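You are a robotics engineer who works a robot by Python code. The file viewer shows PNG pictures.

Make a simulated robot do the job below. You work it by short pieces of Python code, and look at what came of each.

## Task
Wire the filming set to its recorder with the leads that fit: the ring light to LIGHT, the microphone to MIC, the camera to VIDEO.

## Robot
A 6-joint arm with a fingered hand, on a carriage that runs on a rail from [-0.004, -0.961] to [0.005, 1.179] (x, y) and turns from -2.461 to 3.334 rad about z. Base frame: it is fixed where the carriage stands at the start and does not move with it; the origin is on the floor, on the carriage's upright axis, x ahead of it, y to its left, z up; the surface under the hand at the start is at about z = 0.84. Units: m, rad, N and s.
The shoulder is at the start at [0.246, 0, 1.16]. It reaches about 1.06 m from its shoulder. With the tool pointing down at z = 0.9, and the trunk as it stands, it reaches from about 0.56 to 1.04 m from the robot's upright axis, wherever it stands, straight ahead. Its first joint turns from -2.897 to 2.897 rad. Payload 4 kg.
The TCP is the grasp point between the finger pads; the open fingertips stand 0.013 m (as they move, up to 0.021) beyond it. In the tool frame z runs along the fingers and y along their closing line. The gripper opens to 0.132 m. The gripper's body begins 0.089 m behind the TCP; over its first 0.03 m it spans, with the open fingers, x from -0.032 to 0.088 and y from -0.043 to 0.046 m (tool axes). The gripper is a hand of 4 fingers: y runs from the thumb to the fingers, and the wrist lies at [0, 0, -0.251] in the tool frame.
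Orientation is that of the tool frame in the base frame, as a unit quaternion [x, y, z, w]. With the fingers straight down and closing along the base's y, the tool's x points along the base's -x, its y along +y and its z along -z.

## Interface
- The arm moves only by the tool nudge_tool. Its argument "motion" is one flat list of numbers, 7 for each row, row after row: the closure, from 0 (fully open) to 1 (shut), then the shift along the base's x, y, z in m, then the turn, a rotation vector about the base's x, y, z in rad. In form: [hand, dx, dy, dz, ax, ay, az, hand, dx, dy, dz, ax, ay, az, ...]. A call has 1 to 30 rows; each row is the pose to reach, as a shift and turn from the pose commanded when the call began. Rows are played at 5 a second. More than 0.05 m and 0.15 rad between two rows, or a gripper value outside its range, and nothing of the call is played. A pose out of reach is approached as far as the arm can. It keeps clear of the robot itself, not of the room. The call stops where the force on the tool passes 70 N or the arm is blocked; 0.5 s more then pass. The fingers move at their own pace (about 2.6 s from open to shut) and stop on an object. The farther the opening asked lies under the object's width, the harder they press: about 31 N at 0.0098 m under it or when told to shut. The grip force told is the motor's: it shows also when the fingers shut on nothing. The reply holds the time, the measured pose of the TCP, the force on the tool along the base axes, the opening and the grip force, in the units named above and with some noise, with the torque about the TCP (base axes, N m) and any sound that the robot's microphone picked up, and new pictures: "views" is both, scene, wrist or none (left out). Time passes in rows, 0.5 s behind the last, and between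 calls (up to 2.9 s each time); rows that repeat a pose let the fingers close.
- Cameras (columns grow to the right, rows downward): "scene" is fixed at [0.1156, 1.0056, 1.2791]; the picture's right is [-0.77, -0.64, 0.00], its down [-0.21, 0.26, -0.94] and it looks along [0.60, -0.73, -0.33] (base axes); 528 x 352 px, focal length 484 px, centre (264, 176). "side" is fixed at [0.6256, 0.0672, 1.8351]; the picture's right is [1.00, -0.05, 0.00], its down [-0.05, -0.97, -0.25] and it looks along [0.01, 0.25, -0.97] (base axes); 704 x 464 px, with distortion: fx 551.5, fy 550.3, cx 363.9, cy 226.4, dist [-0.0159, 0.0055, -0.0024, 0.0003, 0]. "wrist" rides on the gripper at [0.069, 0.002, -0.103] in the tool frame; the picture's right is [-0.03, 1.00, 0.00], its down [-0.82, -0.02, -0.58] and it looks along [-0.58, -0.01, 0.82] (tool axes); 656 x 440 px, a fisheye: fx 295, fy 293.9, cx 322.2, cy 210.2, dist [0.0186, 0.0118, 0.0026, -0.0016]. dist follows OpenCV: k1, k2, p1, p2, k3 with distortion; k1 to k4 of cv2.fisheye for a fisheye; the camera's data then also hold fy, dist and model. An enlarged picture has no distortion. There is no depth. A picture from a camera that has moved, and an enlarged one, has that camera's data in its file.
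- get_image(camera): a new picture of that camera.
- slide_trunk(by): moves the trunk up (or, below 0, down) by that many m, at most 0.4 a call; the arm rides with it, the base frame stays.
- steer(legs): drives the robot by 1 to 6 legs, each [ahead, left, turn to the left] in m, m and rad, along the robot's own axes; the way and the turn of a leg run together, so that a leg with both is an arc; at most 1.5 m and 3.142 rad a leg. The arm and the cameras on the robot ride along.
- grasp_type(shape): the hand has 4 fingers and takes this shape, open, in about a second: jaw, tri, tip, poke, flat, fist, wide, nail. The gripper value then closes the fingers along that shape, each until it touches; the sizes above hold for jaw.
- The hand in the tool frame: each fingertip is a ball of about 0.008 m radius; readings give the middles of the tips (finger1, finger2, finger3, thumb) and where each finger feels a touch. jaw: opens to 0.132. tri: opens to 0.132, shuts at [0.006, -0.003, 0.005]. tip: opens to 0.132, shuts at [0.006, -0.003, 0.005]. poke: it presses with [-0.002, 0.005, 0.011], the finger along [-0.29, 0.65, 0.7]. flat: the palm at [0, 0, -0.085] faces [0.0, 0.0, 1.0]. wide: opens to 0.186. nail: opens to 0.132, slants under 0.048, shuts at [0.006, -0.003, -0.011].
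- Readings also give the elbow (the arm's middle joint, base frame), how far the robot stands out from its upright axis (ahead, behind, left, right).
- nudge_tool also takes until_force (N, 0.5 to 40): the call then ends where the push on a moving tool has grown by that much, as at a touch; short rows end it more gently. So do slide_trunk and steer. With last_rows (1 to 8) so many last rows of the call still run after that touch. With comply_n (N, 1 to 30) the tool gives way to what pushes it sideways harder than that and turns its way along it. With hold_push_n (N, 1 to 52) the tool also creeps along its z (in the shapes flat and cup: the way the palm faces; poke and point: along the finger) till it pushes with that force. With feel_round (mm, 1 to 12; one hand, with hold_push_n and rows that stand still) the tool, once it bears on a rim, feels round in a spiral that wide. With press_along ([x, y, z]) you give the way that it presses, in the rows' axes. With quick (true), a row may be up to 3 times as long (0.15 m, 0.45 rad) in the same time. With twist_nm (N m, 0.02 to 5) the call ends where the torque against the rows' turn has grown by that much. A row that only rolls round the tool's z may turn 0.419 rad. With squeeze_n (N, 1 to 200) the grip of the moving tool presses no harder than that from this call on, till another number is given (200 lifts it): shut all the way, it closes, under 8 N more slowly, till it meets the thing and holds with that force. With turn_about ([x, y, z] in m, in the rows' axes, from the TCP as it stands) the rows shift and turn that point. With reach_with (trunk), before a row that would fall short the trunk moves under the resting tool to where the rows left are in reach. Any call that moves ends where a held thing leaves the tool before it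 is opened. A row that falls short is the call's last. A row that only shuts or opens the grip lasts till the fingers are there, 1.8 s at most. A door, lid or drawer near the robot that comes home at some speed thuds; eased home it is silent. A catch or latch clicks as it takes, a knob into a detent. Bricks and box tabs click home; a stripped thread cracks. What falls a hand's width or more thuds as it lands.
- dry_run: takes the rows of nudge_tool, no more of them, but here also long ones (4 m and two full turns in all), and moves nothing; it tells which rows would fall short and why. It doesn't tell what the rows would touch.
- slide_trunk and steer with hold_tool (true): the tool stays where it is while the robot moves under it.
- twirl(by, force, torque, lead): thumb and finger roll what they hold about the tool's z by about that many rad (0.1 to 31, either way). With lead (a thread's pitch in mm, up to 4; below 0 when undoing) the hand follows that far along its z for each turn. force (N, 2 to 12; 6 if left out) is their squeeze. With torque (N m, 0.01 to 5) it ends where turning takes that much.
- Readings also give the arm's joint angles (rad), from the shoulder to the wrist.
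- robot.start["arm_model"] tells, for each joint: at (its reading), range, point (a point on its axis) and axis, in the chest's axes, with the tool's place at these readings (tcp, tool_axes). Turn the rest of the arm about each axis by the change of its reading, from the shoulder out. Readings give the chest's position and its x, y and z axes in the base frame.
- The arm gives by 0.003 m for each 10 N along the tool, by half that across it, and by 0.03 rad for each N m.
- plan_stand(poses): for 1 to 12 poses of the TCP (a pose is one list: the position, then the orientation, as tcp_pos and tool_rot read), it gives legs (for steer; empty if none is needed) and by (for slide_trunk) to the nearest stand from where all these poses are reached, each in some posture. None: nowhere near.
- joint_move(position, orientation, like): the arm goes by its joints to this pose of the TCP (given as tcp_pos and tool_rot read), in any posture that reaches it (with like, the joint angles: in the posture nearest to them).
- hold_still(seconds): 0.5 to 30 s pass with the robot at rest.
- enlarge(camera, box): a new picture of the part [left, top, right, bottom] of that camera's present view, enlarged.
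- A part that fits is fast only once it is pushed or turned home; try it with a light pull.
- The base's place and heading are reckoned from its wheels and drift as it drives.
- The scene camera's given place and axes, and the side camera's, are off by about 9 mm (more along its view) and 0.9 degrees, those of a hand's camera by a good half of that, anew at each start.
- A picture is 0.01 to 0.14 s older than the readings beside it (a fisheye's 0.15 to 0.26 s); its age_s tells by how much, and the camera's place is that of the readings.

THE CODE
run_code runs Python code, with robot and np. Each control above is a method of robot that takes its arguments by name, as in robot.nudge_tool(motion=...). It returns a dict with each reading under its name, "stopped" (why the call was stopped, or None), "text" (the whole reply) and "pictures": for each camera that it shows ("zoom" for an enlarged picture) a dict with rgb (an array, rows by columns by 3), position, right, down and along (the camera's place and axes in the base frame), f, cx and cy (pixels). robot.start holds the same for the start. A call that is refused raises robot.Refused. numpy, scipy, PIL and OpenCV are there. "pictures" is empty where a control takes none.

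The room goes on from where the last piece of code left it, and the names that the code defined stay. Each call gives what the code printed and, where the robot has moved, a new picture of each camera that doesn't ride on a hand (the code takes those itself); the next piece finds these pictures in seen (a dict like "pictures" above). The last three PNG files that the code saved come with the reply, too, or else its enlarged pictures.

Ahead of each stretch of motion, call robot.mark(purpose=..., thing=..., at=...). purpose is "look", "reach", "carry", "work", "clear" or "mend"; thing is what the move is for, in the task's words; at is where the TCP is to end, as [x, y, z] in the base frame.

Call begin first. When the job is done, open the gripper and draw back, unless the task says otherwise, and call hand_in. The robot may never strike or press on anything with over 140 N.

Request:
begin()

```text
The code runs in /workdir/runs/start0.
time_s: 0.0
tcp_pos: [0.5973, 0.45, 1.164]
tool_rot: [0.0, 1.0, -0.001, 0.0]
force: [-0.4, 0.0, -0.5]
ft_torque: [-0.02, -0.01, 0.01]
opening: 0.1319
grasp_force: 0.1
shape: jaw
fingertips: [[0.018, 0.0745, 0.0052], [-0.0181, 0.0746, 0.0053], [-0.0175, -0.0739, 0.0049], [0.0174, -0.0744, 0.0044]]
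joint angles: [-0.908, 0.424, 0.0, 1.559, 0.0, 1.159, -0.663]
elbow: [0.3766, 0.167, 1.5283]
trunk travel left (down, up): [-0.475, 0.153]
robot x, y, heading: [0.001, 0.0031, -0.003]
stands out: [0.656, 0.3, 1.41, 1.191]
chest position: [0.2458, -0.0002, 1.1605]
chest axes: [[1.0, 0.0, 0.0], [0.0, 1.0, 0.0], [0.0, 0.0, 1.0]]
at 0 s; pictures: scene, side
```

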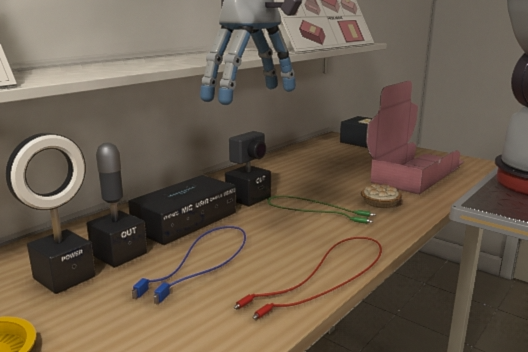

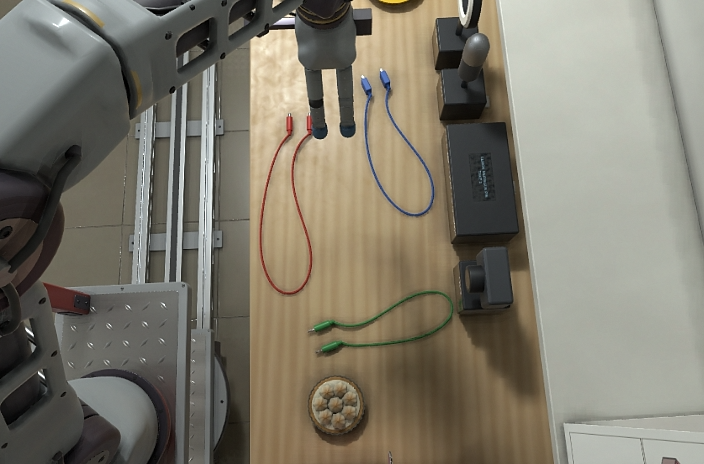

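```python
import pprint
from PIL import Image
print({k:v for k,v in robot.start.items() if k not in('pictures','text')})
for k,p in robot.start['pictures'].items(): print(k,{a:b for a,b in p.items() if a!='rgb'})
def save(p,name,scale=1):
    im=Image.fromarray(p['rgb']) if isinstance(p,dict) else Image.fromarray(p)
    if scale!=1: im=im.resize((int(im.width*scale),int(im.height*scale)),Image.LANCZOS)
    im.save(name)
Z={}
def zoom(cam,box,name):
    r=robot.enlarge(camera=cam,box=box); p=r['pictures']['zoom']; Z[name]=p; save(p,name+'.png'); print(name,p['rgb'].shape,{a:b for a,b in p.items() if a!='rgb'}); return p
zoom('scene',[140,170,250,250],'rec')
zoom('scene',[20,200,160,300],'lm')
zoom('scene',[205,120,305,210],'cam')
```

```text
{'stopped': None, 'time_s': 0.0, 'tcp_pos': [0.5973, 0.45, 1.164], 'tool_rot': [0.0, 1.0, -0.001, 0.0], 'force': [-0.4, 0.0, -0.5], 'ft_torque': [-0.02, -0.01, 0.01], 'opening': 0.1319, 'grasp_force': 0.1, 'shape': 'jaw', 'fingertips': [[0.018, 0.0745, 0.0052], [-0.0181, 0.0746, 0.0053], [-0.0175, -0.0739, 0.0049], [0.0174, -0.0744, 0.0044]], 'joint angles': [-0.908, 0.424, 0.0, 1.559, 0.0, 1.159, -0.663], 'elbow': [0.3766, 0.167, 1.5283], 'trunk travel left (down, up)': [-0.475, 0.153], 'robot x, y, heading': [0.001, 0.0031, -0.003], 'stands out': [0.656, 0.3, 1.41, 1.191], 'chest position': [0.2458, -0.0002, 1.1605], 'chest axes': [[1.0, 0.0, 0.0], [0.0, 1.0, 0.0], [0.0, 0.0, 1.0]], 'arm_model': {'at': [-0.90775, 0.42464, 0.0, 1.55788, 0.0, 1.15907, -0.66305], 'range': [[-2.86234, 2.86234], [-1.46608, 2.05949], [0.0, 0.0], [0.03491, 2.56563], [-2.86234, 2.86234], [-2.00713, 2.00713], [-3.00197, 3.00197]], 'point': [[0.0, 0.0, -0.1625], [0.0, 0.0, 0.0], [0.0323, 0.0413, 0.1159], [0.13, 0.1664, 0.3698], [0.2077, 0.266, 0.3584], [0.3519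, 0.4507, 0.2561], [0.3519, 0.4507, 0.1861]], 'axis': [[0.0, 0.0, -1.0], [-0.7882, 0.6155, 0.0], [0.0, 0.0, 0.0], [-0.7882, 0.6155, 0.0], [0.564, 0.7223, -0.4002], [-0.7882, 0.6155, 0.0], [0.0001, 0.0, -1.0]], 'slides': [False, False, False, False, False, False, False], 'tcp': [0.3519, 0.4507, 0.0047], 'tool_axes': [[-1.0, 0.0, -0.0001], [0.0, 1.0, 0.0], [0.0001, 0.0, -1.0]]}}
scene {'position': array([0.1156, 1.0056, 1.2791]), 'right': array([-0.771 , -0.6368,  0.    ]), 'down': array([-0.2123,  0.257 , -0.9428]), 'along': array([ 0.6004, -0.7269, -0.3333]), 'f': 483.6, 'cx': 264.0, 'cy': 176.0, 'age_s': 0.043}
wrist {'position': array([0.5288, 0.4535, 1.2678]), 'right': array([0.0235, 0.9997, 0.0011]), 'down': array([ 0.8162, -0.0198,  0.5775]), 'along': array([ 0.5774, -0.0127, -0.8164]), 'f': 295.0, 'cx': 322.2, 'cy': 210.2, 'fy': 293.9, 'dist': array([ 0.0186,  0.0118,  0.0026, -0.0016]), 'model': 'fisheye', 'age_s': 0.194}
side {'position': array([0.6256, 0.0672, 1.8351]), 'right': array([ 0.9986, -0.0528,  0.    ]), 'down': array([-0.0511, -0.9659, -0.2538]), 'along': array([ 0.0134,  0.2535, -0.9673]), 'f': 551.5, 'cx': 363.9, 'cy': 226.4, 'fy': 550.3, 'dist': array([-0.0159,  0.0055, -0.0024,  0.0003,  0.    ]), 'model': 'radial', 'age_s': 0.09}
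rec (352, 528, 3) {'position': array([0.1156, 1.0056, 1.2791]), 'right': array([-0.771 , -0.6368,  0.    ]), 'down': array([-0.2123,  0.257 , -0.9428]), 'along': array([ 0.6004, -0.7269, -0.3333]), 'f': 2127.6, 'cx': 567.6, 'cy': 26.4, 'age_s': 0.043}
lm (352, 528, 3) {'position': array([0.1156, 1.0056, 1.2791]), 'right': array([-0.771 , -0.6368,  0.    ]), 'down': array([-0.2123,  0.257 , -0.9428]), 'along': array([ 0.6004, -0.7269, -0.3333]), 'f': 1702.1, 'cx': 876.5, 'cy': -84.5, 'age_s': 0.043}
cam (352, 528, 3) {'position': array([0.1156, 1.0056, 1.2791]), 'right': array([-0.771 , -0.6368,  0.    ]), 'down': array([-0.2123,  0.257 , -0.9428]), 'along': array([ 0.6004, -0.7269, -0.3333]), 'f': 1891.2, 'cx': 299.2, 'cy': 219.0, 'age_s': 0.043}
at 0 s; pictures: rec.png, lm.png, cam.png
```

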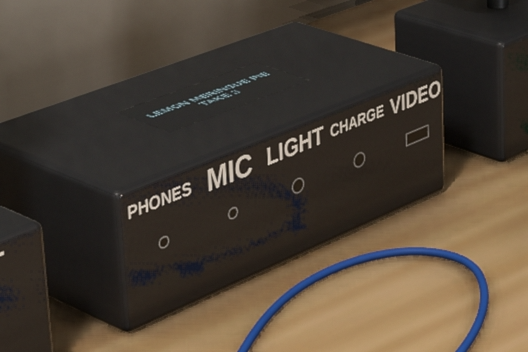

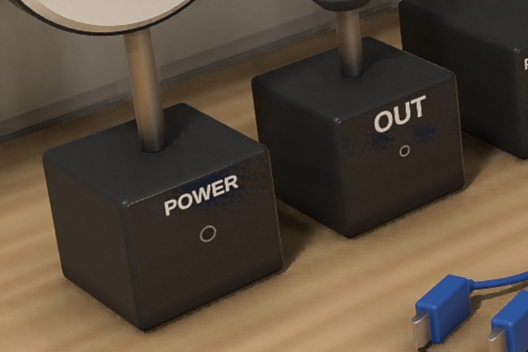

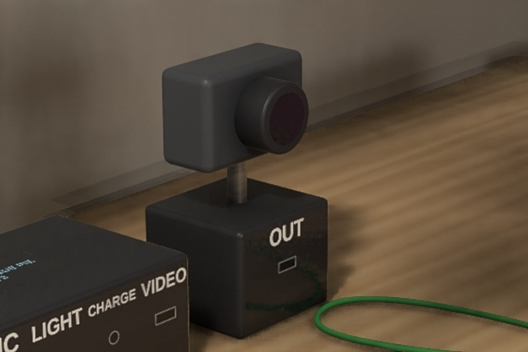

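```python
zoom('scene',[120,265,192,313],'blue_s')
zoom('scene',[220,280,292,328],'red_s')
zoom('scene',[330,195,390,235],'green_s')
```

```text
blue_s (352, 528, 3) {'position': array([0.1156, 1.0056, 1.2791]), 'right': array([-0.771 , -0.6368,  0.    ]), 'down': array([-0.2123,  0.257 , -0.9428]), 'along': array([ 0.6004, -0.7269, -0.3333]), 'f': 3546.1, 'cx': 1056.0, 'cy': -652.7, 'age_s': 0.043}
red_s (352, 528, 3) {'position': array([0.1156, 1.0056, 1.2791]), 'right': array([-0.771 , -0.6368,  0.    ]), 'down': array([-0.2123,  0.257 , -0.9428]), 'along': array([ 0.6004, -0.7269, -0.3333]), 'f': 3546.1, 'cx': 322.7, 'cy': -762.7, 'age_s': 0.043}
green_s (352, 528, 3) {'position': array([0.1156, 1.0056, 1.2791]), 'right': array([-0.771 , -0.6368,  0.    ]), 'down': array([-0.2123,  0.257 , -0.9428]), 'along': array([ 0.6004, -0.7269, -0.3333]), 'f': 4255.3, 'cx': -580.8, 'cy': -167.2, 'age_s': 0.043}
at 0 s; pictures: blue_s.png, red_s.png, green_s.png
```

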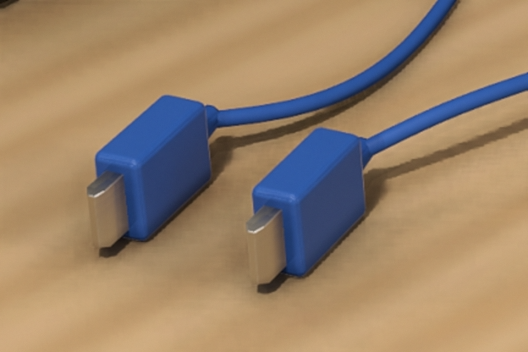

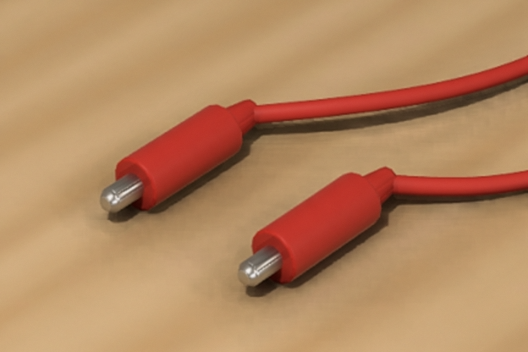

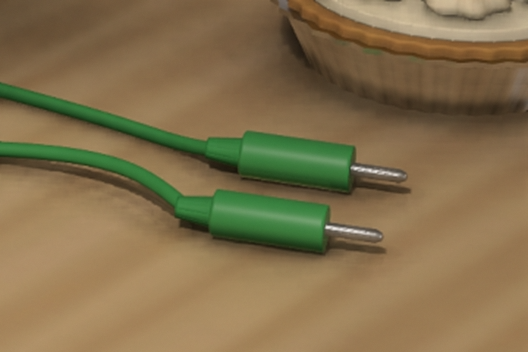

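```python
zoom('side',[335,55,425,115],'blue_t')
zoom('side',[260,100,350,160],'red_t')
zoom('side',[290,308,380,368],'green_t')
```

```text
blue_t (461, 704, 3) {'position': array([0.6256, 0.0672, 1.8351]), 'right': array([ 0.9986, -0.0528,  0.    ]), 'down': array([-0.0511, -0.9659, -0.2538]), 'along': array([ 0.0134,  0.2535, -0.9673]), 'f': 4232.5, 'cx': 228.5, 'cy': 1317.0, 'age_s': 0.09}
red_t (461, 704, 3) {'position': array([0.6256, 0.0672, 1.8351]), 'right': array([ 0.9986, -0.0528,  0.    ]), 'down': array([-0.0511, -0.9659, -0.2538]), 'along': array([ 0.0134,  0.2535, -0.9673]), 'f': 4232.5, 'cx': 804.0, 'cy': 971.3, 'age_s': 0.09}
green_t (461, 704, 3) {'position': array([0.6256, 0.0672, 1.8351]), 'right': array([ 0.9986, -0.0528,  0.    ]), 'down': array([-0.0511, -0.9659, -0.2538]), 'along': array([ 0.0134,  0.2535, -0.9673]), 'f': 4197.2, 'cx': 572.7, 'cy': -623.1, 'age_s': 0.09}
at 0 s; pictures: blue_t.png, red_t.png, green_t.png
```

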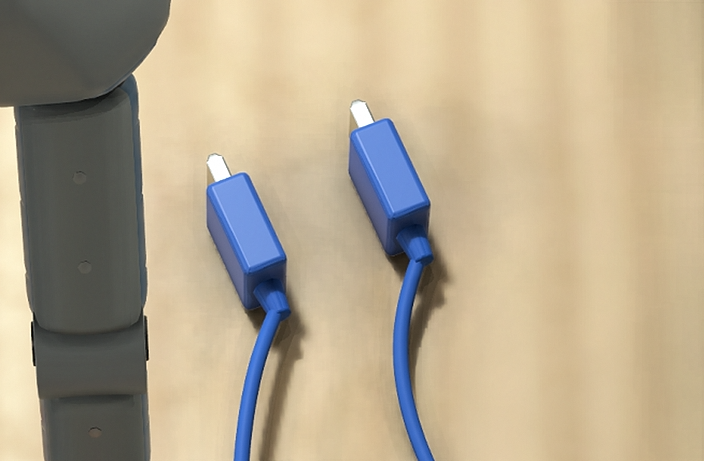

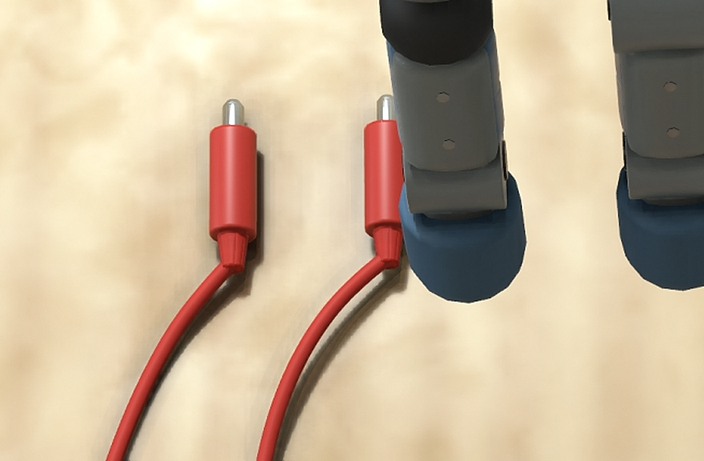

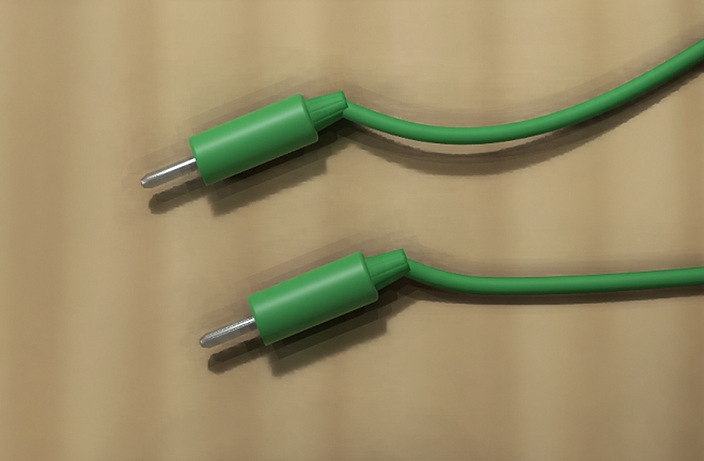

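```python
r=robot.get_image(camera='wrist'); W0=r['pictures']['wrist']; save(W0,'w0.png',2)
zoom('side',[400,0,560,130],'lm_t')
zoom('side',[410,110,560,330],'rec_t')
```

```text
lm_t (461, 704, 3) {'position': array([0.6256, 0.0672, 1.8351]), 'right': array([ 0.9986, -0.0528,  0.    ]), 'down': array([-0.0511, -0.9659, -0.2538]), 'along': array([ 0.0134,  0.2535, -0.9673]), 'f': 1948.2, 'cx': -58.7, 'cy': 801.6, 'age_s': 0.09}
rec_t (461, 704, 3) {'position': array([0.6256, 0.0672, 1.8351]), 'right': array([ 0.9986, -0.0528,  0.    ]), 'down': array([-0.0511, -0.9659, -0.2538]), 'along': array([ 0.0134,  0.2535, -0.9673]), 'f': 1150.5, 'cx': 98.7, 'cy': 243.0, 'age_s': 0.09}
at 0 s; pictures: w0.png, lm_t.png, rec_t.png
```

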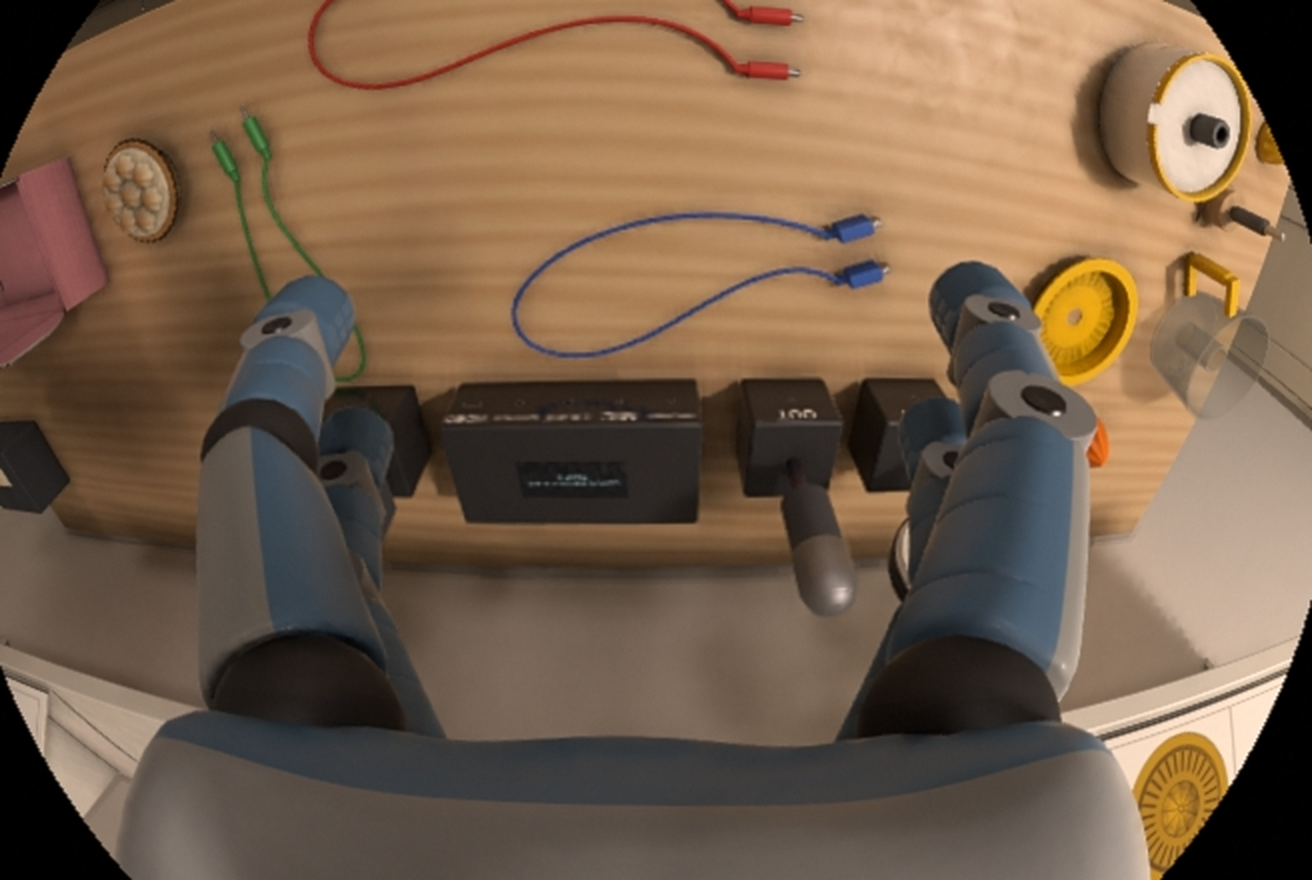

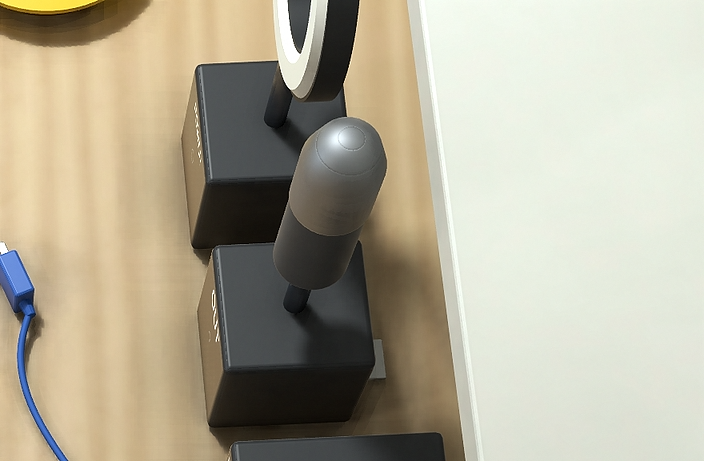

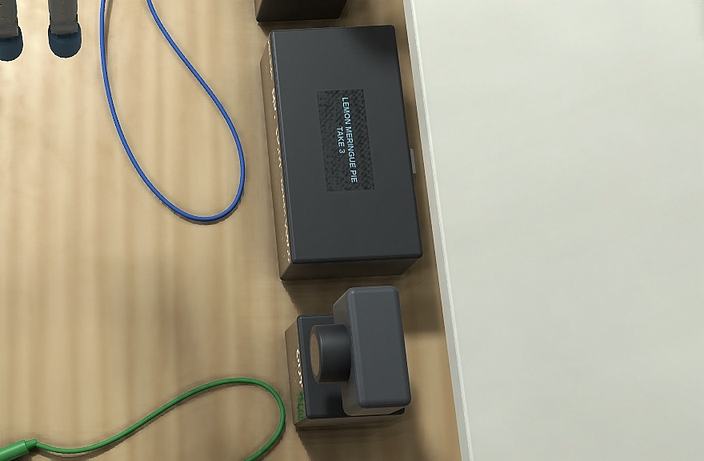

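```python
zoom('wrist',[355,0,415,40],'red_w')
zoom('wrist',[395,100,464,146],'blue_w')
zoom('wrist',[85,45,160,95],'green_w')
```

```text
red_w (656, 656, 3) {'position': array([0.5288, 0.4535, 1.2678]), 'right': array([0.0235, 0.9997, 0.0011]), 'down': array([ 0.8162, -0.0198,  0.5775]), 'along': array([ 0.5774, -0.0127, -0.8164]), 'f': 2447.2, 'cx': -302.5, 'cy': 2208.4, 'age_s': 0.194}
blue_w (656, 656, 3) {'position': array([0.5288, 0.4535, 1.2678]), 'right': array([0.0235, 0.9997, 0.0011]), 'down': array([ 0.8162, -0.0198,  0.5775]), 'along': array([ 0.5774, -0.0127, -0.8164]), 'f': 2269.4, 'cx': -580.1, 'cy': 1066.5, 'age_s': 0.194}
green_w (656, 656, 3) {'position': array([0.5288, 0.4535, 1.2678]), 'right': array([0.0235, 0.9997, 0.0011]), 'down': array([ 0.8162, -0.0198,  0.5775]), 'along': array([ 0.5774, -0.0127, -0.8164]), 'f': 1273.5, 'cx': 1474.0, 'cy': 1134.6, 'age_s': 0.194}
at 0 s; pictures: red_w.png, blue_w.png, green_w.png
```

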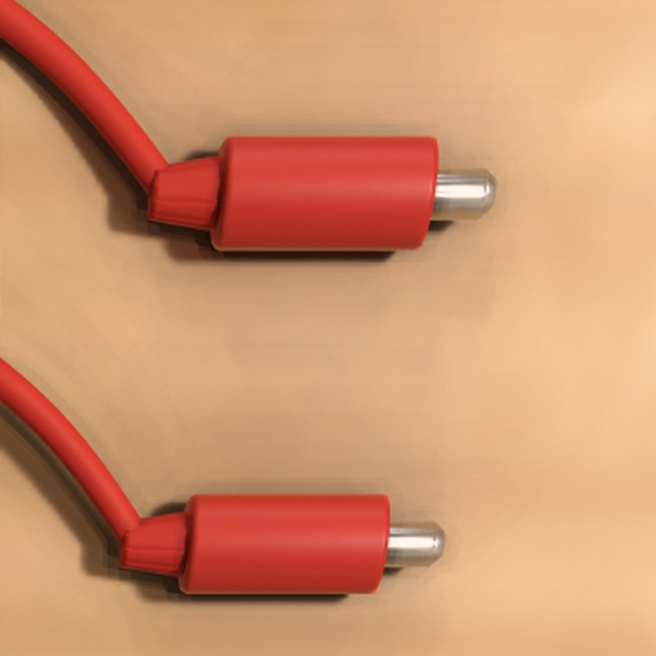

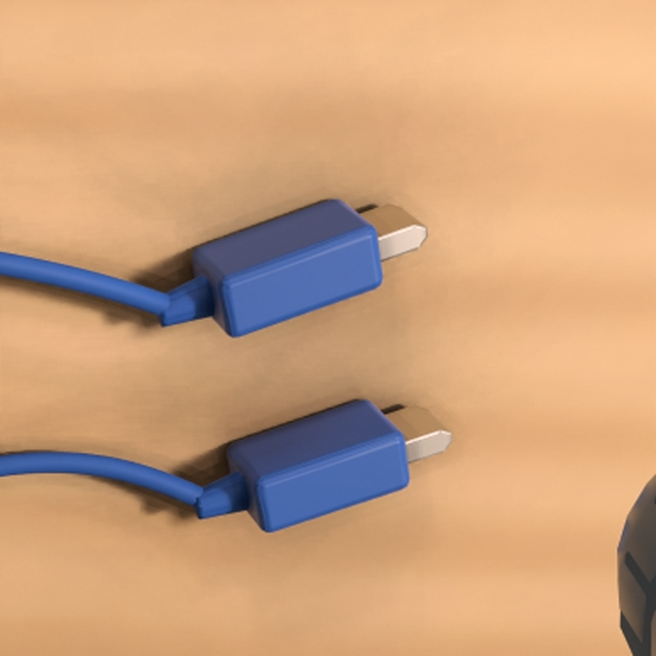

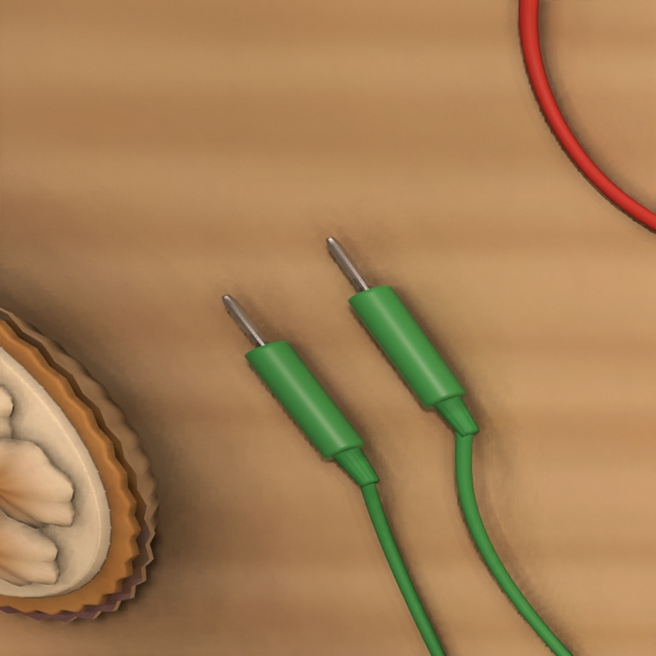

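```python
zoom('wrist',[215,175,357,270],'rec_w')
zoom('wrist',[360,175,480,255],'lm_w')
zoom('scene',[195,185,255,225],'video_s')
```

```text
rec_w (656, 656, 3) {'position': array([0.5288, 0.4535, 1.2678]), 'right': array([0.0235, 0.9997, 0.0011]), 'down': array([ 0.8162, -0.0198,  0.5775]), 'along': array([ 0.5774, -0.0127, -0.8164]), 'f': 1300.5, 'cx': 499.6, 'cy': 269.4, 'age_s': 0.194}
lm_w (656, 656, 3) {'position': array([0.5288, 0.4535, 1.2678]), 'right': array([0.0235, 0.9997, 0.0011]), 'down': array([ 0.8162, -0.0198,  0.5775]), 'along': array([ 0.5774, -0.0127, -0.8164]), 'f': 1413.2, 'cx': -182.0, 'cy': 301.9, 'age_s': 0.194}
video_s (352, 528, 3) {'position': array([0.1156, 1.0056, 1.2791]), 'right': array([-0.771 , -0.6368,  0.    ]), 'down': array([-0.2123,  0.257 , -0.9428]), 'along': array([ 0.6004, -0.7269, -0.3333]), 'f': 4255.3, 'cx': 607.2, 'cy': -79.2, 'age_s': 0.043}
at 0 s; pictures: rec_w.png, lm_w.png, video_s.png
```

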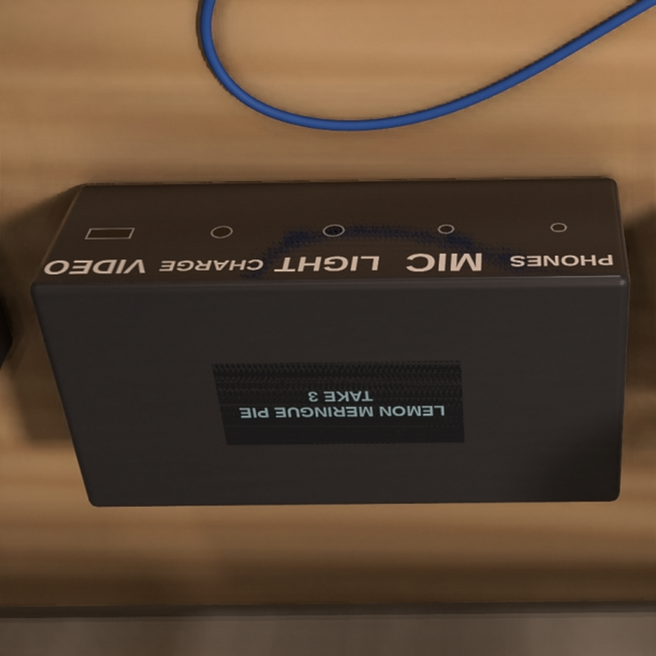

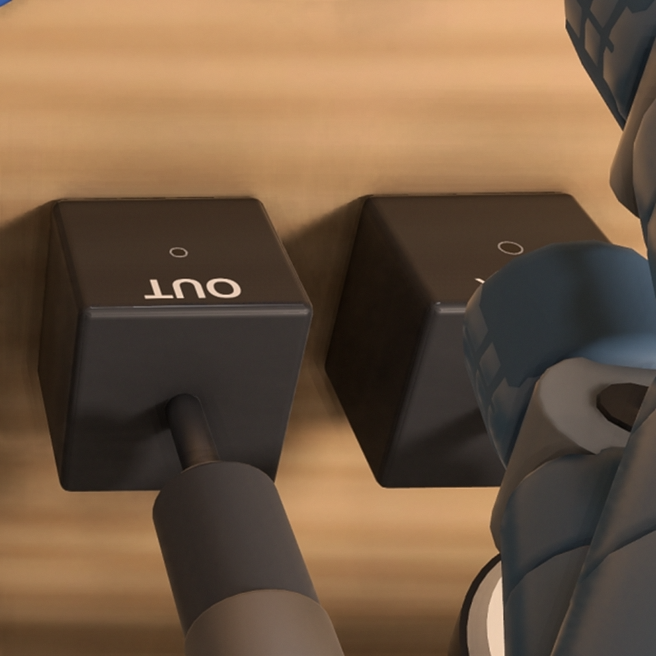

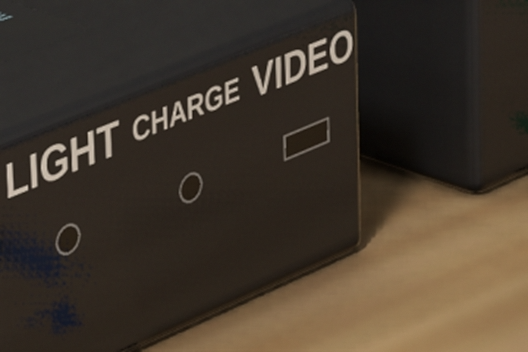

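```python
from scipy.spatial.transform import Rotation as Rot
from scipy.optimize import least_squares
import cv2
np.set_printoptions(precision=4,suppress=True,linewidth=150)
camof=lambda n: 'wrist' if n.endswith('_w') else ('side' if n.endswith('_t') else 'scene')
obs={
'PHONES':{'rec':(164,242),'rec_w':(559,227.5)},
'MIC':{'rec':(233,213),'rec_w':(446,229)},
'LIGHT':{'rec':(298,185),'rec_w':(334,230.5),'video_s':(68,239)},
'CHARGE':{'rec':(359,160),'rec_w':(221.5,232),'video_s':(190.5,187.5)},
'VIDEO':{'rec':(417,135),'rec_w':(110,233),'video_s':(306.5,139)},
'micOUT':{'lm':(404.5,151),'lm_w':(178.5,252.5)},
'POWER':{'lm':(208,234),'lm_w':(510,247.5)},
'rA_tip':{'red_t':(233,100),'red_w':(496,192),'red_s':(243,275)},
'rB_tip':{'red_t':(386,96),'red_w':(445,543),'red_s':(105,203)},
'rA_tail':{'red_t':(233,268),'red_w':(152,196),'red_s':(390,180)},
'rB_tail':{'red_t':(388,264),'red_w':(124,545),'red_s':(252,112)},
'gA_tip':{'green_t':(141,184),'green_w':(329,238),'green_s':(384,237)},
'gA_tail':{'green_t':(346,101),'green_w':(468,431),'green_s':(177,207)},
'gB_tip':{'green_t':(200,343),'green_w':(225,296),'green_s':(408,177)},
'gB_tail':{'green_t':(407,260),'green_w':(369,482),'green_s':(207,150)},
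'bA_tiptop':{'blue_t':(213,154),'blue_w':(427,232),'blue_s':(251,228)},
'bA_tail':{'blue_t':(281,315),'blue_w':(163,311),'blue_s':(368,150)},
'bB_tiptop':{'blue_t':(357,100),'blue_w':(452,436),'blue_s':(91,192)},
'bB_tail':{'blue_t':(424,260),'blue_w':(199,506),'blue_s':(215,118)},
'R_tfp':{'rec':(120,195),'rec_w':(627,281),'rec_t':(271,30)},
'R_tfm':{'rec':(442,70),'rec_w':(33,283),'rec_t':(291,262)},
'R_tbm':{'rec':(297,23),'rec_w':(92,505),'rec_t':(421,256)},
'R_tbp':{'rec_w':(618,499),'rec_t':(395,26)},
'R_bfp':{'rec':(127,330),'rec_w':(614,179),'rec_t':(261,62)},
'R_bfm':{'rec':(444,189),'rec_w':(80,185),'rec_t':(280,279)},
'M_tfp':{'lm':(341,115),'lm_w':(311,311),'lm_t':(215,246)},
'M_tfm':{'lm':(456,72),'lm_w':(84,313),'lm_t':(225,368)},
'L_tfm':{'lm':(268,148),'lm_w':(433,308),'lm_t':(206,182)},
'L_tfp':{'lm':(125,204),'lm_t':(197,65)},
'C_tfp':{'cam':(241,222),'rec_t':(299,317)},
'C_tfm':{'cam':(328,199),'rec_t':(307,417)},
'C_bfm':{'cam':(327,303),'rec_t':(295,430)},
}
def camRT(p,corr=None):
    R=np.array([p['right'],p['down'],p['along']],float).T
    u,s,vt=np.linalg.svd(R);R=u@vt
    t=np.array(p['position'],float)
    if corr is not None:
        t=t+R@corr[:3]; R=R@Rot.from_rotvec(corr[3:]).as_matrix()
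    return R,t
def proj(p,X,corr=None):
    R,t=camRT(p,corr); c=(np.atleast_2d(X)-t)@R
    x,y=c[:,0]/c[:,2],c[:,1]/c[:,2]
    m=p.get('model')
    if m=='fisheye':
        r=np.hypot(c[:,0],c[:,1]); th=np.arctan2(r,c[:,2]); k=p['dist']
        td=th*(1+k[0]*th**2+k[1]*th**4+k[2]*th**6+k[3]*th**8); x,y=c[:,0]/r*td,c[:,1]/r*td
    elif m=='radial':
        k=p['dist'];r2=x*x+y*y;g=1+k[0]*r2+k[1]*r2*r2+k[4]*r2**3
        x,y=x*g+2*k[2]*x*y+k[3]*(r2+2*x*x),y*g+k[2]*(r2+2*y*y)+2*k[3]*x*y
    return np.stack([p['f']*x+p['cx'],p.get('fy',p['f'])*y+p['cy']],1).squeeze()
def ray(p,uv,corr=None):
    R,t=camRT(p,corr); x=(uv[0]-p['cx'])/p['f'];y=(uv[1]-p['cy'])/p.get('fy',p['f'])
    m=p.get('model')
    if m=='fisheye':
        td=np.hypot(x,y);th=td;k=p['dist']
        for i in range(20): th=td/(1+k[0]*th**2+k[1]*th**4+k[2]*th**6+k[3]*th**8)
        d=np.array([x/td*np.sin(th),y/td*np.sin(th),np.cos(th)])
    else:
        if m=='radial':
            x,y=cv2.undistortPoints(np.array([[[x,y]]],float),np.eye(3),np.array(p['dist']))[0,0]
        d=np.array([x,y,1.])
    d=R@d; return t,d/np.linalg.norm(d)
def tri(rays):
    A=np.zeros((3,3));b=np.zeros(3)
    for t,d in rays: M=np.eye(3)-np.outer(d,d);A+=M;b+=M@t
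    return np.linalg.solve(A,b)
def hit(p,uv,ax,val,corr=None):
    t,d=ray(p,uv,corr); return t+d*(val-t[ax])/d[ax]
names=list(obs); cams=['scene','side','wrist']
X0=np.array([tri([ray(Z[n],uv) for n,uv in obs[k].items()]) for k in names])
def res(v):
    C={c:v[6*i:6*i+6] for i,c in enumerate(cams)}; X=v[18:].reshape(-1,3); out=[]
    for k,x in zip(names,X):
        for n,uv in obs[k].items(): out+=list((proj(Z[n],x,C[camof(n)])-uv)/2.0)
    for c in cams:
        s=0.55 if c=='wrist' else 1
        out+=list(C[c][:3]/(0.006*s))+list(C[c][3:]/(0.009*s))
    P=dict(zip(names,X))
    zs=[P[k][2] for k in names if k[0] in 'rg' and k[1] in 'AB']
    out+=list((np.array(zs)-np.mean(zs))/0.0005)
    zs=[P[k][2] for k in ['PHONES','MIC','LIGHT','CHARGE','VIDEO']]
    out+=list((np.array(zs)-np.mean(zs))/0.0002)
    zs=[P[k][2] for k in ['R_tfp','R_tfm','R_tbp','R_tbm']]
    out+=list((np.array(zs)-np.mean(zs))/0.0007)
    return np.array(out)
s=least_squares(res,np.r_[np.zeros(18),X0.ravel()],loss='soft_l1',x_scale=0.001)
CC={c:s.x[6*i:6*i+6] for i,c in enumerate(cams)}; P=dict(zip(names,s.x[18:].reshape(-1,3)))
print(CC, np.sqrt(np.mean(s.fun**2)))
for k,x0 in zip(names,X0): print(k,P[k],x0,[np.round(proj(Z[n],P[k],CC[camof(n)])-uv,1).tolist() for n,uv in obs[k].items()])
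```

```text
{'scene': array([ 0.0016,  0.0017, -0.0115,  0.0028,  0.0007, -0.    ]), 'side': array([-0.0025, -0.0011,  0.0123, -0.0041, -0.0017,  0.0023]), 'wrist': array([-0.002 ,  0.0041,  0.0001, -0.0008, -0.004 , -0.0029])} 0.4532796162015044
PHONES [0.7908 0.4652 0.8795] [0.7845 0.4695 0.8827] [[0.1, 0.0], [0.1, 0.1]]
MIC [0.7906 0.4246 0.8795] [0.7845 0.4294 0.8823] [[0.3, -0.1], [0.2, 0.2]]
LIGHT [0.7905 0.3841 0.8796] [0.7845 0.3899 0.8826] [[0.1, 0.5], [0.0, 0.3], [0.1, 0.1]]
CHARGE [0.7903 0.3436 0.8795] [0.7846 0.3498 0.8821] [[0.3, -0.2], [0.4, 0.3], [0.2, 0.0]]
VIDEO [0.7899 0.3031 0.8796] [0.7841 0.3102 0.8824] [[0.3, 0.5], [0.2, 0.5], [0.2, -0.0]]
micOUT [0.7916 0.5631 0.8791] [0.785  0.5659 0.8828] [[0.3, 0.2], [0.1, 0.2]]
POWER [0.792  0.672  0.8789] [0.7849 0.6729 0.8835] [[0.4, 0.3], [0.2, 0.3]]
rA_tip [0.5039 0.557  0.8479] [0.5038 0.5599 0.8531] [[0.2, -0.2], [-0.0, 0.5], [1.1, 1.4]]
rB_tip [0.5426 0.5561 0.8477] [0.5421 0.5591 0.8524] [[1.0, -0.6], [-0.1, 0.0], [0.9, 0.7]]
rA_tail [0.503  0.5113 0.8473] [0.5029 0.5147 0.8517] [[0.8, 1.1], [0.3, -1.0], [-1.2, -1.2]]
rB_tail [0.5417 0.5105 0.8474] [0.5413 0.5139 0.8512] [[1.0, -0.1], [0.1, -0.6], [-0.0, -0.8]]
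gA_tip [0.5259 0.1381 0.8475] [0.527  0.1408 0.8456] [[0.3, -0.1], [-0.8, -0.7], [-1.1, 0.4]]
gA_tail [0.5732 0.1542 0.8476] [0.5743 0.1568 0.8454] [[-1.1, 0.5], [1.6, 2.0], [1.1, -0.1]]
gB_tip [0.5382 0.1019 0.8475] [0.5394 0.1041 0.8449] [[0.2, -0.0], [-0.9, -0.8], [-1.5, 0.4]]
gB_tail [0.5856 0.1178 0.8474] [0.5871 0.1198 0.8443] [[-1.0, 0.1], [0.9, 1.2], [0.6, -0.9]]
bA_tiptop [0.6474 0.6244 0.8589] [0.6464 0.6269 0.863 ] [[-0.3, -0.5], [0.2, 1.1], [1.2, 0.6]]
bA_tail [0.6621 0.5822 0.8519] [0.6611 0.585  0.8553] [[-1.1, -0.0], [-1.1, -0.6], [-3.4, -0.5]]
bB_tiptop [0.6846 0.6376 0.8589] [0.6836 0.6401 0.8627] [[-0.8, -0.5], [0.2, 2.1], [1.4, 1.0]]
bB_tail [0.6993 0.5953 0.8518] [0.6984 0.5981 0.855 ] [[-0.2, 0.6], [-0.5, -1.4], [-3.5, -1.0]]
R_tfp [0.7928 0.4872 0.9093] [0.7929 0.4906 0.9097] [[-2.8, -0.3], [-0.6, -1.5], [0.2, 1.1]]
R_tfm [0.7904 0.2836 0.9089] [0.7931 0.2852 0.9049] [[0.2, -0.5], [-0.2, 0.0], [0.1, -1.1]]
R_tbm [0.897  0.2819 0.9092] [0.9008 0.2833 0.9053] [[-0.6, 0.4], [-0.5, -0.4], [0.3, -0.3]]
R_tbp [0.8987 0.4873 0.9089] [0.9105 0.4956 0.8941] [[-0.5, 0.8], [-1.5, -1.1]]
R_bfp [0.7926 0.4874 0.8441] [0.7932 0.4905 0.8444] [[0.5, 0.4], [-0.0, 0.5], [-0.2, -0.6]]
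R_bfm [0.7913 0.2824 0.8433] [0.7932 0.2851 0.8408] [[0.8, -0.3], [0.9, 0.1], [0.3, 0.8]]
M_tfp [0.7922 0.5972 0.9123] [0.7921 0.6    0.9136] [[-1.4, -0.2], [-0.6, 0.1], [-1.3, 0.0]]
M_tfm [0.7922 0.5274 0.9112] [0.7924 0.5308 0.9114] [[-0.1, -0.8], [0.7, -0.4], [0.5, 1.2]]
L_tfm [0.7931 0.6363 0.9098] [0.7921 0.6391 0.9118] [[-0.0, -0.9], [0.3, -1.5], [2.1, 0.1]]
L_tfp [0.7934 0.7072 0.9094] [0.795  0.7085 0.9136] [[-0.2, -0.1], [-0.1, 0.2]]
C_tfp [0.7915 0.2359 0.9167] [0.7963 0.2366 0.9148] [[0.8, 0.2], [0.8, -0.7]]
C_tfm [0.7907 0.1566 0.9103] [0.7962 0.1565 0.9077] [[0.3, 0.1], [0.3, -0.2]]
C_bfm [0.7931 0.1532 0.8401] [0.7984 0.1532 0.8378] [[1.0, 0.2], [1.1, -0.9]]
at 0 s; pictures: none, as the robot has not moved
```

```python
zoom('scene',[170,0,335,110],'hand')
zoom('side',[230,40,470,320],'mid_t')
print('camOUT',hit(Z['cam'],(287,265),0,0.790,CC['scene']),hit(Z['cam'],(287,265),2,0.8795,CC['scene']))
S0=robot.start['pictures']['side']
cab={'red':[(289,135),(277,155),(266,185),(261,220),(262,255),(270,282),(288,294),(305,285),(311,262),(306,230),(297,200),(294,175),(298,150),(309,135)],
'blue':[(370,96),(366,120),(368,150),(378,180),(395,205),(415,215),(431,207),(432,185),(420,160),(402,135),(390,112),(388,90)],
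'green':[(335,324),(352,326),(375,318),(400,302),(425,292),(445,296),(453,312),(445,328),(420,338),(385,344),(343,346)]}
for k,v in cab.items():
    q=np.array([hit(S0,uv,2,0.843,CC['side']) for uv in v]); print(k,np.linalg.norm(np.diff(q,axis=0),axis=1).sum()); print(q[:,:2].round(3).tolist())
print('edge',hit(S0,(251,100),2,0.841,CC['side']),hit(S0,(251,400),2,0.841,CC['side']),'pie',hit(S0,(336,405),2,0.865,CC['side']),hit(S0,(336,376),2,0.865,CC['side']))
# shelf edge, ring, mic, camera head
Sc=robot.start['pictures']['scene']
for nm,a,b in [('mic top',(108,143),(478,34)),('lens',(258,150),(468,279))]:
    print(nm,tri([ray(Sc,a,CC['scene']),ray(S0,b,CC['side'])]))
```

```text
hand (352, 528, 3) {'position': array([0.1156, 1.0056, 1.2791]), 'right': array([-0.771 , -0.6368,  0.    ]), 'down': array([-0.2123,  0.257 , -0.9428]), 'along': array([ 0.6004, -0.7269, -0.3333]), 'f': 1547.4, 'cx': 300.8, 'cy': 563.2, 'age_s': 0.043}
mid_t (461, 704, 3) {'position': array([0.6256, 0.0672, 1.8351]), 'right': array([ 0.9986, -0.0528,  0.    ]), 'down': array([-0.0511, -0.9659, -0.2538]), 'along': array([ 0.0134,  0.2535, -0.9673]), 'f': 904.6, 'cx': 374.9, 'cy': 306.3, 'age_s': 0.09}
camOUT [0.79   0.1969 0.8791] [0.7894 0.1976 0.8795]
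red 0.6709250163029915
[[0.501, 0.513], [0.478, 0.474], [0.456, 0.415], [0.446, 0.347], [0.447, 0.281], [0.461, 0.231], [0.493, 0.207], [0.524, 0.222], [0.536, 0.263], [0.529, 0.323], [0.513, 0.382], [0.509, 0.431], [0.518, 0.482], [0.54, 0.511]]
blue 0.5693009311122267
[[0.661, 0.587], [0.651, 0.536], [0.651, 0.474], [0.666, 0.413], [0.695, 0.362], [0.73, 0.341], [0.761, 0.355], [0.767, 0.397], [0.748, 0.448], [0.718, 0.501], [0.698, 0.551], [0.697, 0.598]]
green 0.455980031595085
[[0.574, 0.15], [0.604, 0.145], [0.645, 0.156], [0.691, 0.182], [0.737, 0.197], [0.772, 0.188], [0.784, 0.159], [0.767, 0.132], [0.722, 0.117], [0.66, 0.11], [0.587, 0.111]]
edge [0.4282 0.5925 0.841 ] [0.4256 0.0287 0.841 ] pie [0.5716 0.0143 0.865 ] [0.5736 0.0611 0.865 ]
mic top [0.8259 0.5666 1.0618]
lens [0.7931 0.1992 0.9708]
at 0 s; pictures: hand.png, mid_t.png
```

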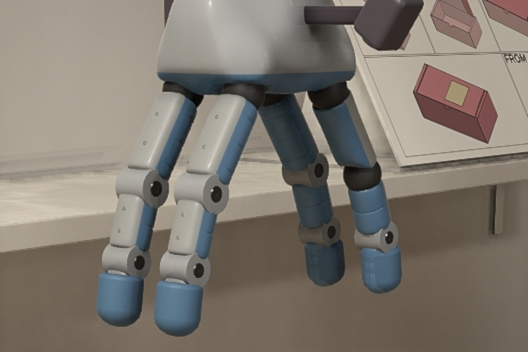

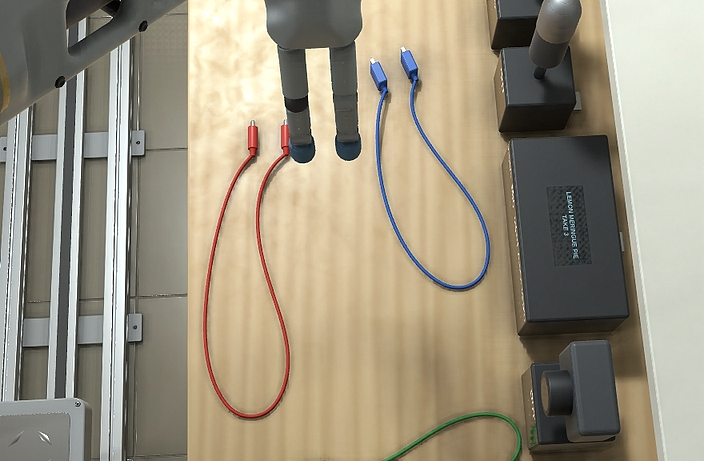

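```python
R0=np.diag([-1.,1,-1])
def ori(yaw,tilt,roll=0):
    # yaw: heading of plug axis; tilt: fingers lean toward the plug tip; roll about plug axis
    return Rot.from_euler('z',yaw,degrees=True).as_matrix()@Rot.from_euler('x',roll,degrees=True).as_matrix()@Rot.from_euler('y',-tilt,degrees=True).as_matrix()@R0
quat=lambda R: Rot.from_matrix(R).as_quat().tolist()
AM=robot.start['arm_model']; CH0=np.array(robot.start['chest position'])
def fk(q,chest=CH0):
    R=np.eye(3);t=np.zeros(3)
    for i in range(7):
        if i==2: continue
        a=np.array(AM['axis'][i]);a=a/np.linalg.norm(a);p=np.array(AM['point'][i])
        Ri=Rot.from_rotvec(a*(q[i]-AM['at'][i])).as_matrix()
        t=t+R@(p-Ri@p);R=R@Ri
    return chest+R@np.array(AM['tcp'])+t, R@np.array(AM['tool_axes']).T
def ik(p,R,q0,chest=CH0):
    idx=[0,1,3,4,5,6]
    def f(v):
        q=np.zeros(7);q[idx]=v;pp,RR=fk(q,chest);return np.r_[pp-p,0.3*Rot.from_matrix(RR@R.T).as_rotvec()]
    s=least_squares(f,np.array(q0)[idx]);q=np.zeros(7);q[idx]=s.x;return q,np.abs(s.fun).max()
poses={'rA':([0.503,0.53,0.85],ori(89,25)),'rB':([0.542,0.53,0.85],ori(89,25)),'POWER':([0.78,0.672,0.88],ori(0,25)),'LIGHT':([0.78,0.384,0.88],ori(0,25)),
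'gA':([0.553,0.147,0.85],ori(199,25)),'gB':([0.566,0.111,0.85],ori(199,25)),'mic':([0.78,0.563,0.88],ori(0,25)),'bB':([0.692,0.615,0.85],ori(109,25)),'cam':([0.78,0.197,0.88],ori(0,25))}
print(robot.plan_stand(poses=[list(p)+quat(R) for p,R in poses.values()]))
for dy in (0,0.15):
    for k,(p,R) in poses.items():
        q0=np.array(AM['at']); 
        if k[0]=='g': q0[6]=1.5
        if k[0] in 'rb': q0[6]=-2
        q,e=ik(np.array(p),R,q0,CH0+[0,dy,0]);print(dy,k,q,round(e,4))
```

```text
{'stopped': None, 'text': 'legs: [[0.0006, 0.1516, 0.0]]\nby: -0.1', 'legs': [[0.0006, 0.1516, 0.0]], 'by': -0.1, 'pictures': {}}
0 rA [-1.0286  0.8175  0.      1.9984 -1.3101 -0.2208 -0.7501] 0.0
0 rB [-0.9638  0.8398  0.      1.9305 -1.5773 -0.2371 -0.5383] 0.0
0 POWER [-1.0037  1.4336  0.      0.4321 -0.4186  1.0694 -0.4019] 0.0
0 LIGHT [-0.7314  0.8544  0.      1.7426 -0.953   0.3537  0.0346] 0.0
0 gA [-0.4193  0.7733  0.      2.1474  0.0608  0.6568  1.6021] 0.0
0 gB [-0.3335  0.7723  0.      2.1508  0.0015  0.6549  1.5713] 0.0
0 mic [-0.9209  1.0915  0.      1.1827 -0.5691  0.6742 -0.2344] 0.0
0 bB [-0.8194  1.1337  0.      1.1834  0.613   0.7063 -3.1033] 0.0
0 cam [-0.4316  0.7269  0.      2.0853 -1.9473  0.1915  0.7783] 0.0
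0.15 rA [-0.8204  0.7267  0.      2.354  -0.8306 -0.393  -1.4642] 0.0
0.15 rB [-0.7494  0.7417  0.      2.2761 -1.039  -0.3608 -1.3162] 0.0
0.15 POWER [-0.8841  1.0221  0.      1.3411 -0.6328  0.5855 -0.1867] 0.0
0.15 LIGHT [-0.5006  0.7447  0.      2.0336 -1.6906  0.2059  0.5826] 0.0
0.15 gA [-0.0776  0.7459  0.      2.2569 -0.1974  0.5717  1.5063] 0.0
0.15 gB [ 0.0102  0.7538  0.      2.2229 -0.2557  0.5942  1.4722] 0.0
0.15 mic [-0.7677  0.8833  0.      1.6707 -0.8664  0.3954 -0.0255] 0.0
0.15 bB [-0.6489  0.9513  0.      1.6258  0.8218  0.5804 -3.5264] 0.0
0.15 cam [-0.1097  0.6875  0.      2.2079  0.2429 -0.1933 -1.7099] 0.0
at 0 s; pictures: scene, side
```

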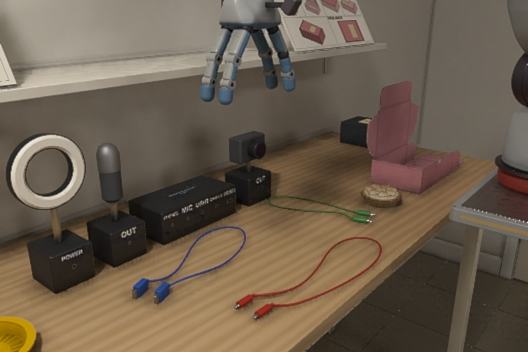

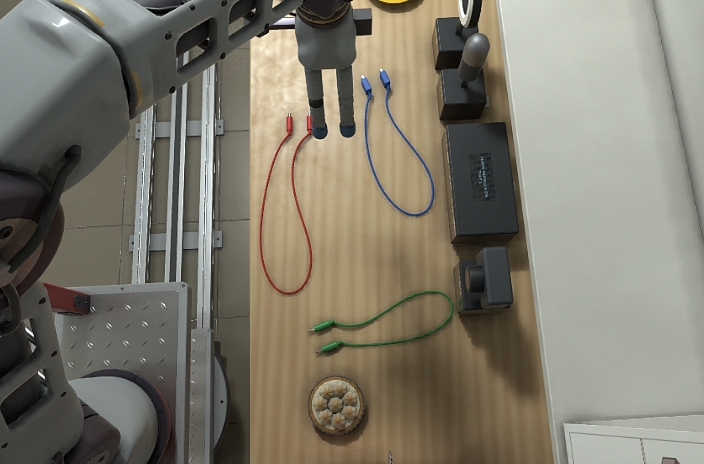

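```python
robot.mark(purpose='reach',thing='ring light lead (red), first plug',at=[0.503,0.53,0.85])
r=robot.grasp_type(shape='tip'); print(r['text'])
zoom('scene',[170,0,335,110],'hand')
r=robot.get_image(camera='wrist'); save(r['pictures']['wrist'],'w.png',1.5)
```

```text
time_s: 0.9
tcp_pos: [0.5973, 0.45, 1.164]
tool_rot: [0.0, 1.0, -0.001, 0.0]
force: [-0.3, 0.1, -0.2]
ft_torque: [-0.01, -0.04, 0.0]
opening: 0.1319
grasp_force: 0.0
shape: tip
fingertips: [[0.018, 0.0745, 0.0052], [-0.0181, 0.0746, 0.0053], [-0.0175, -0.0739, 0.0049], [0.0174, -0.0744, 0.0044]]
joint angles: [-0.908, 0.424, 0.0, 1.559, 0.0, 1.159, -0.663]
elbow: [0.3766, 0.167, 1.5283]
trunk travel left (down, up): [-0.475, 0.153]
robot x, y, heading: [0.001, 0.0031, -0.003]
stands out: [0.656, 0.3, 1.41, 1.191]
chest position: [0.2458, -0.0002, 1.1605]
chest axes: [[1.0, 0.0, 0.0], [0.0, 1.0, 0.0], [0.0, 0.0, 1.0]]
hand (352, 528, 3) {'position': array([0.1156, 1.0056, 1.2791]), 'right': array([-0.771 , -0.6368,  0.    ]), 'down': array([-0.2123,  0.257 , -0.9428]), 'along': array([ 0.6004, -0.7269, -0.3333]), 'f': 1547.4, 'cx': 300.8, 'cy': 563.2, 'age_s': 0.073}
at 1 s; pictures: scene, side, hand.png, w.png
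```

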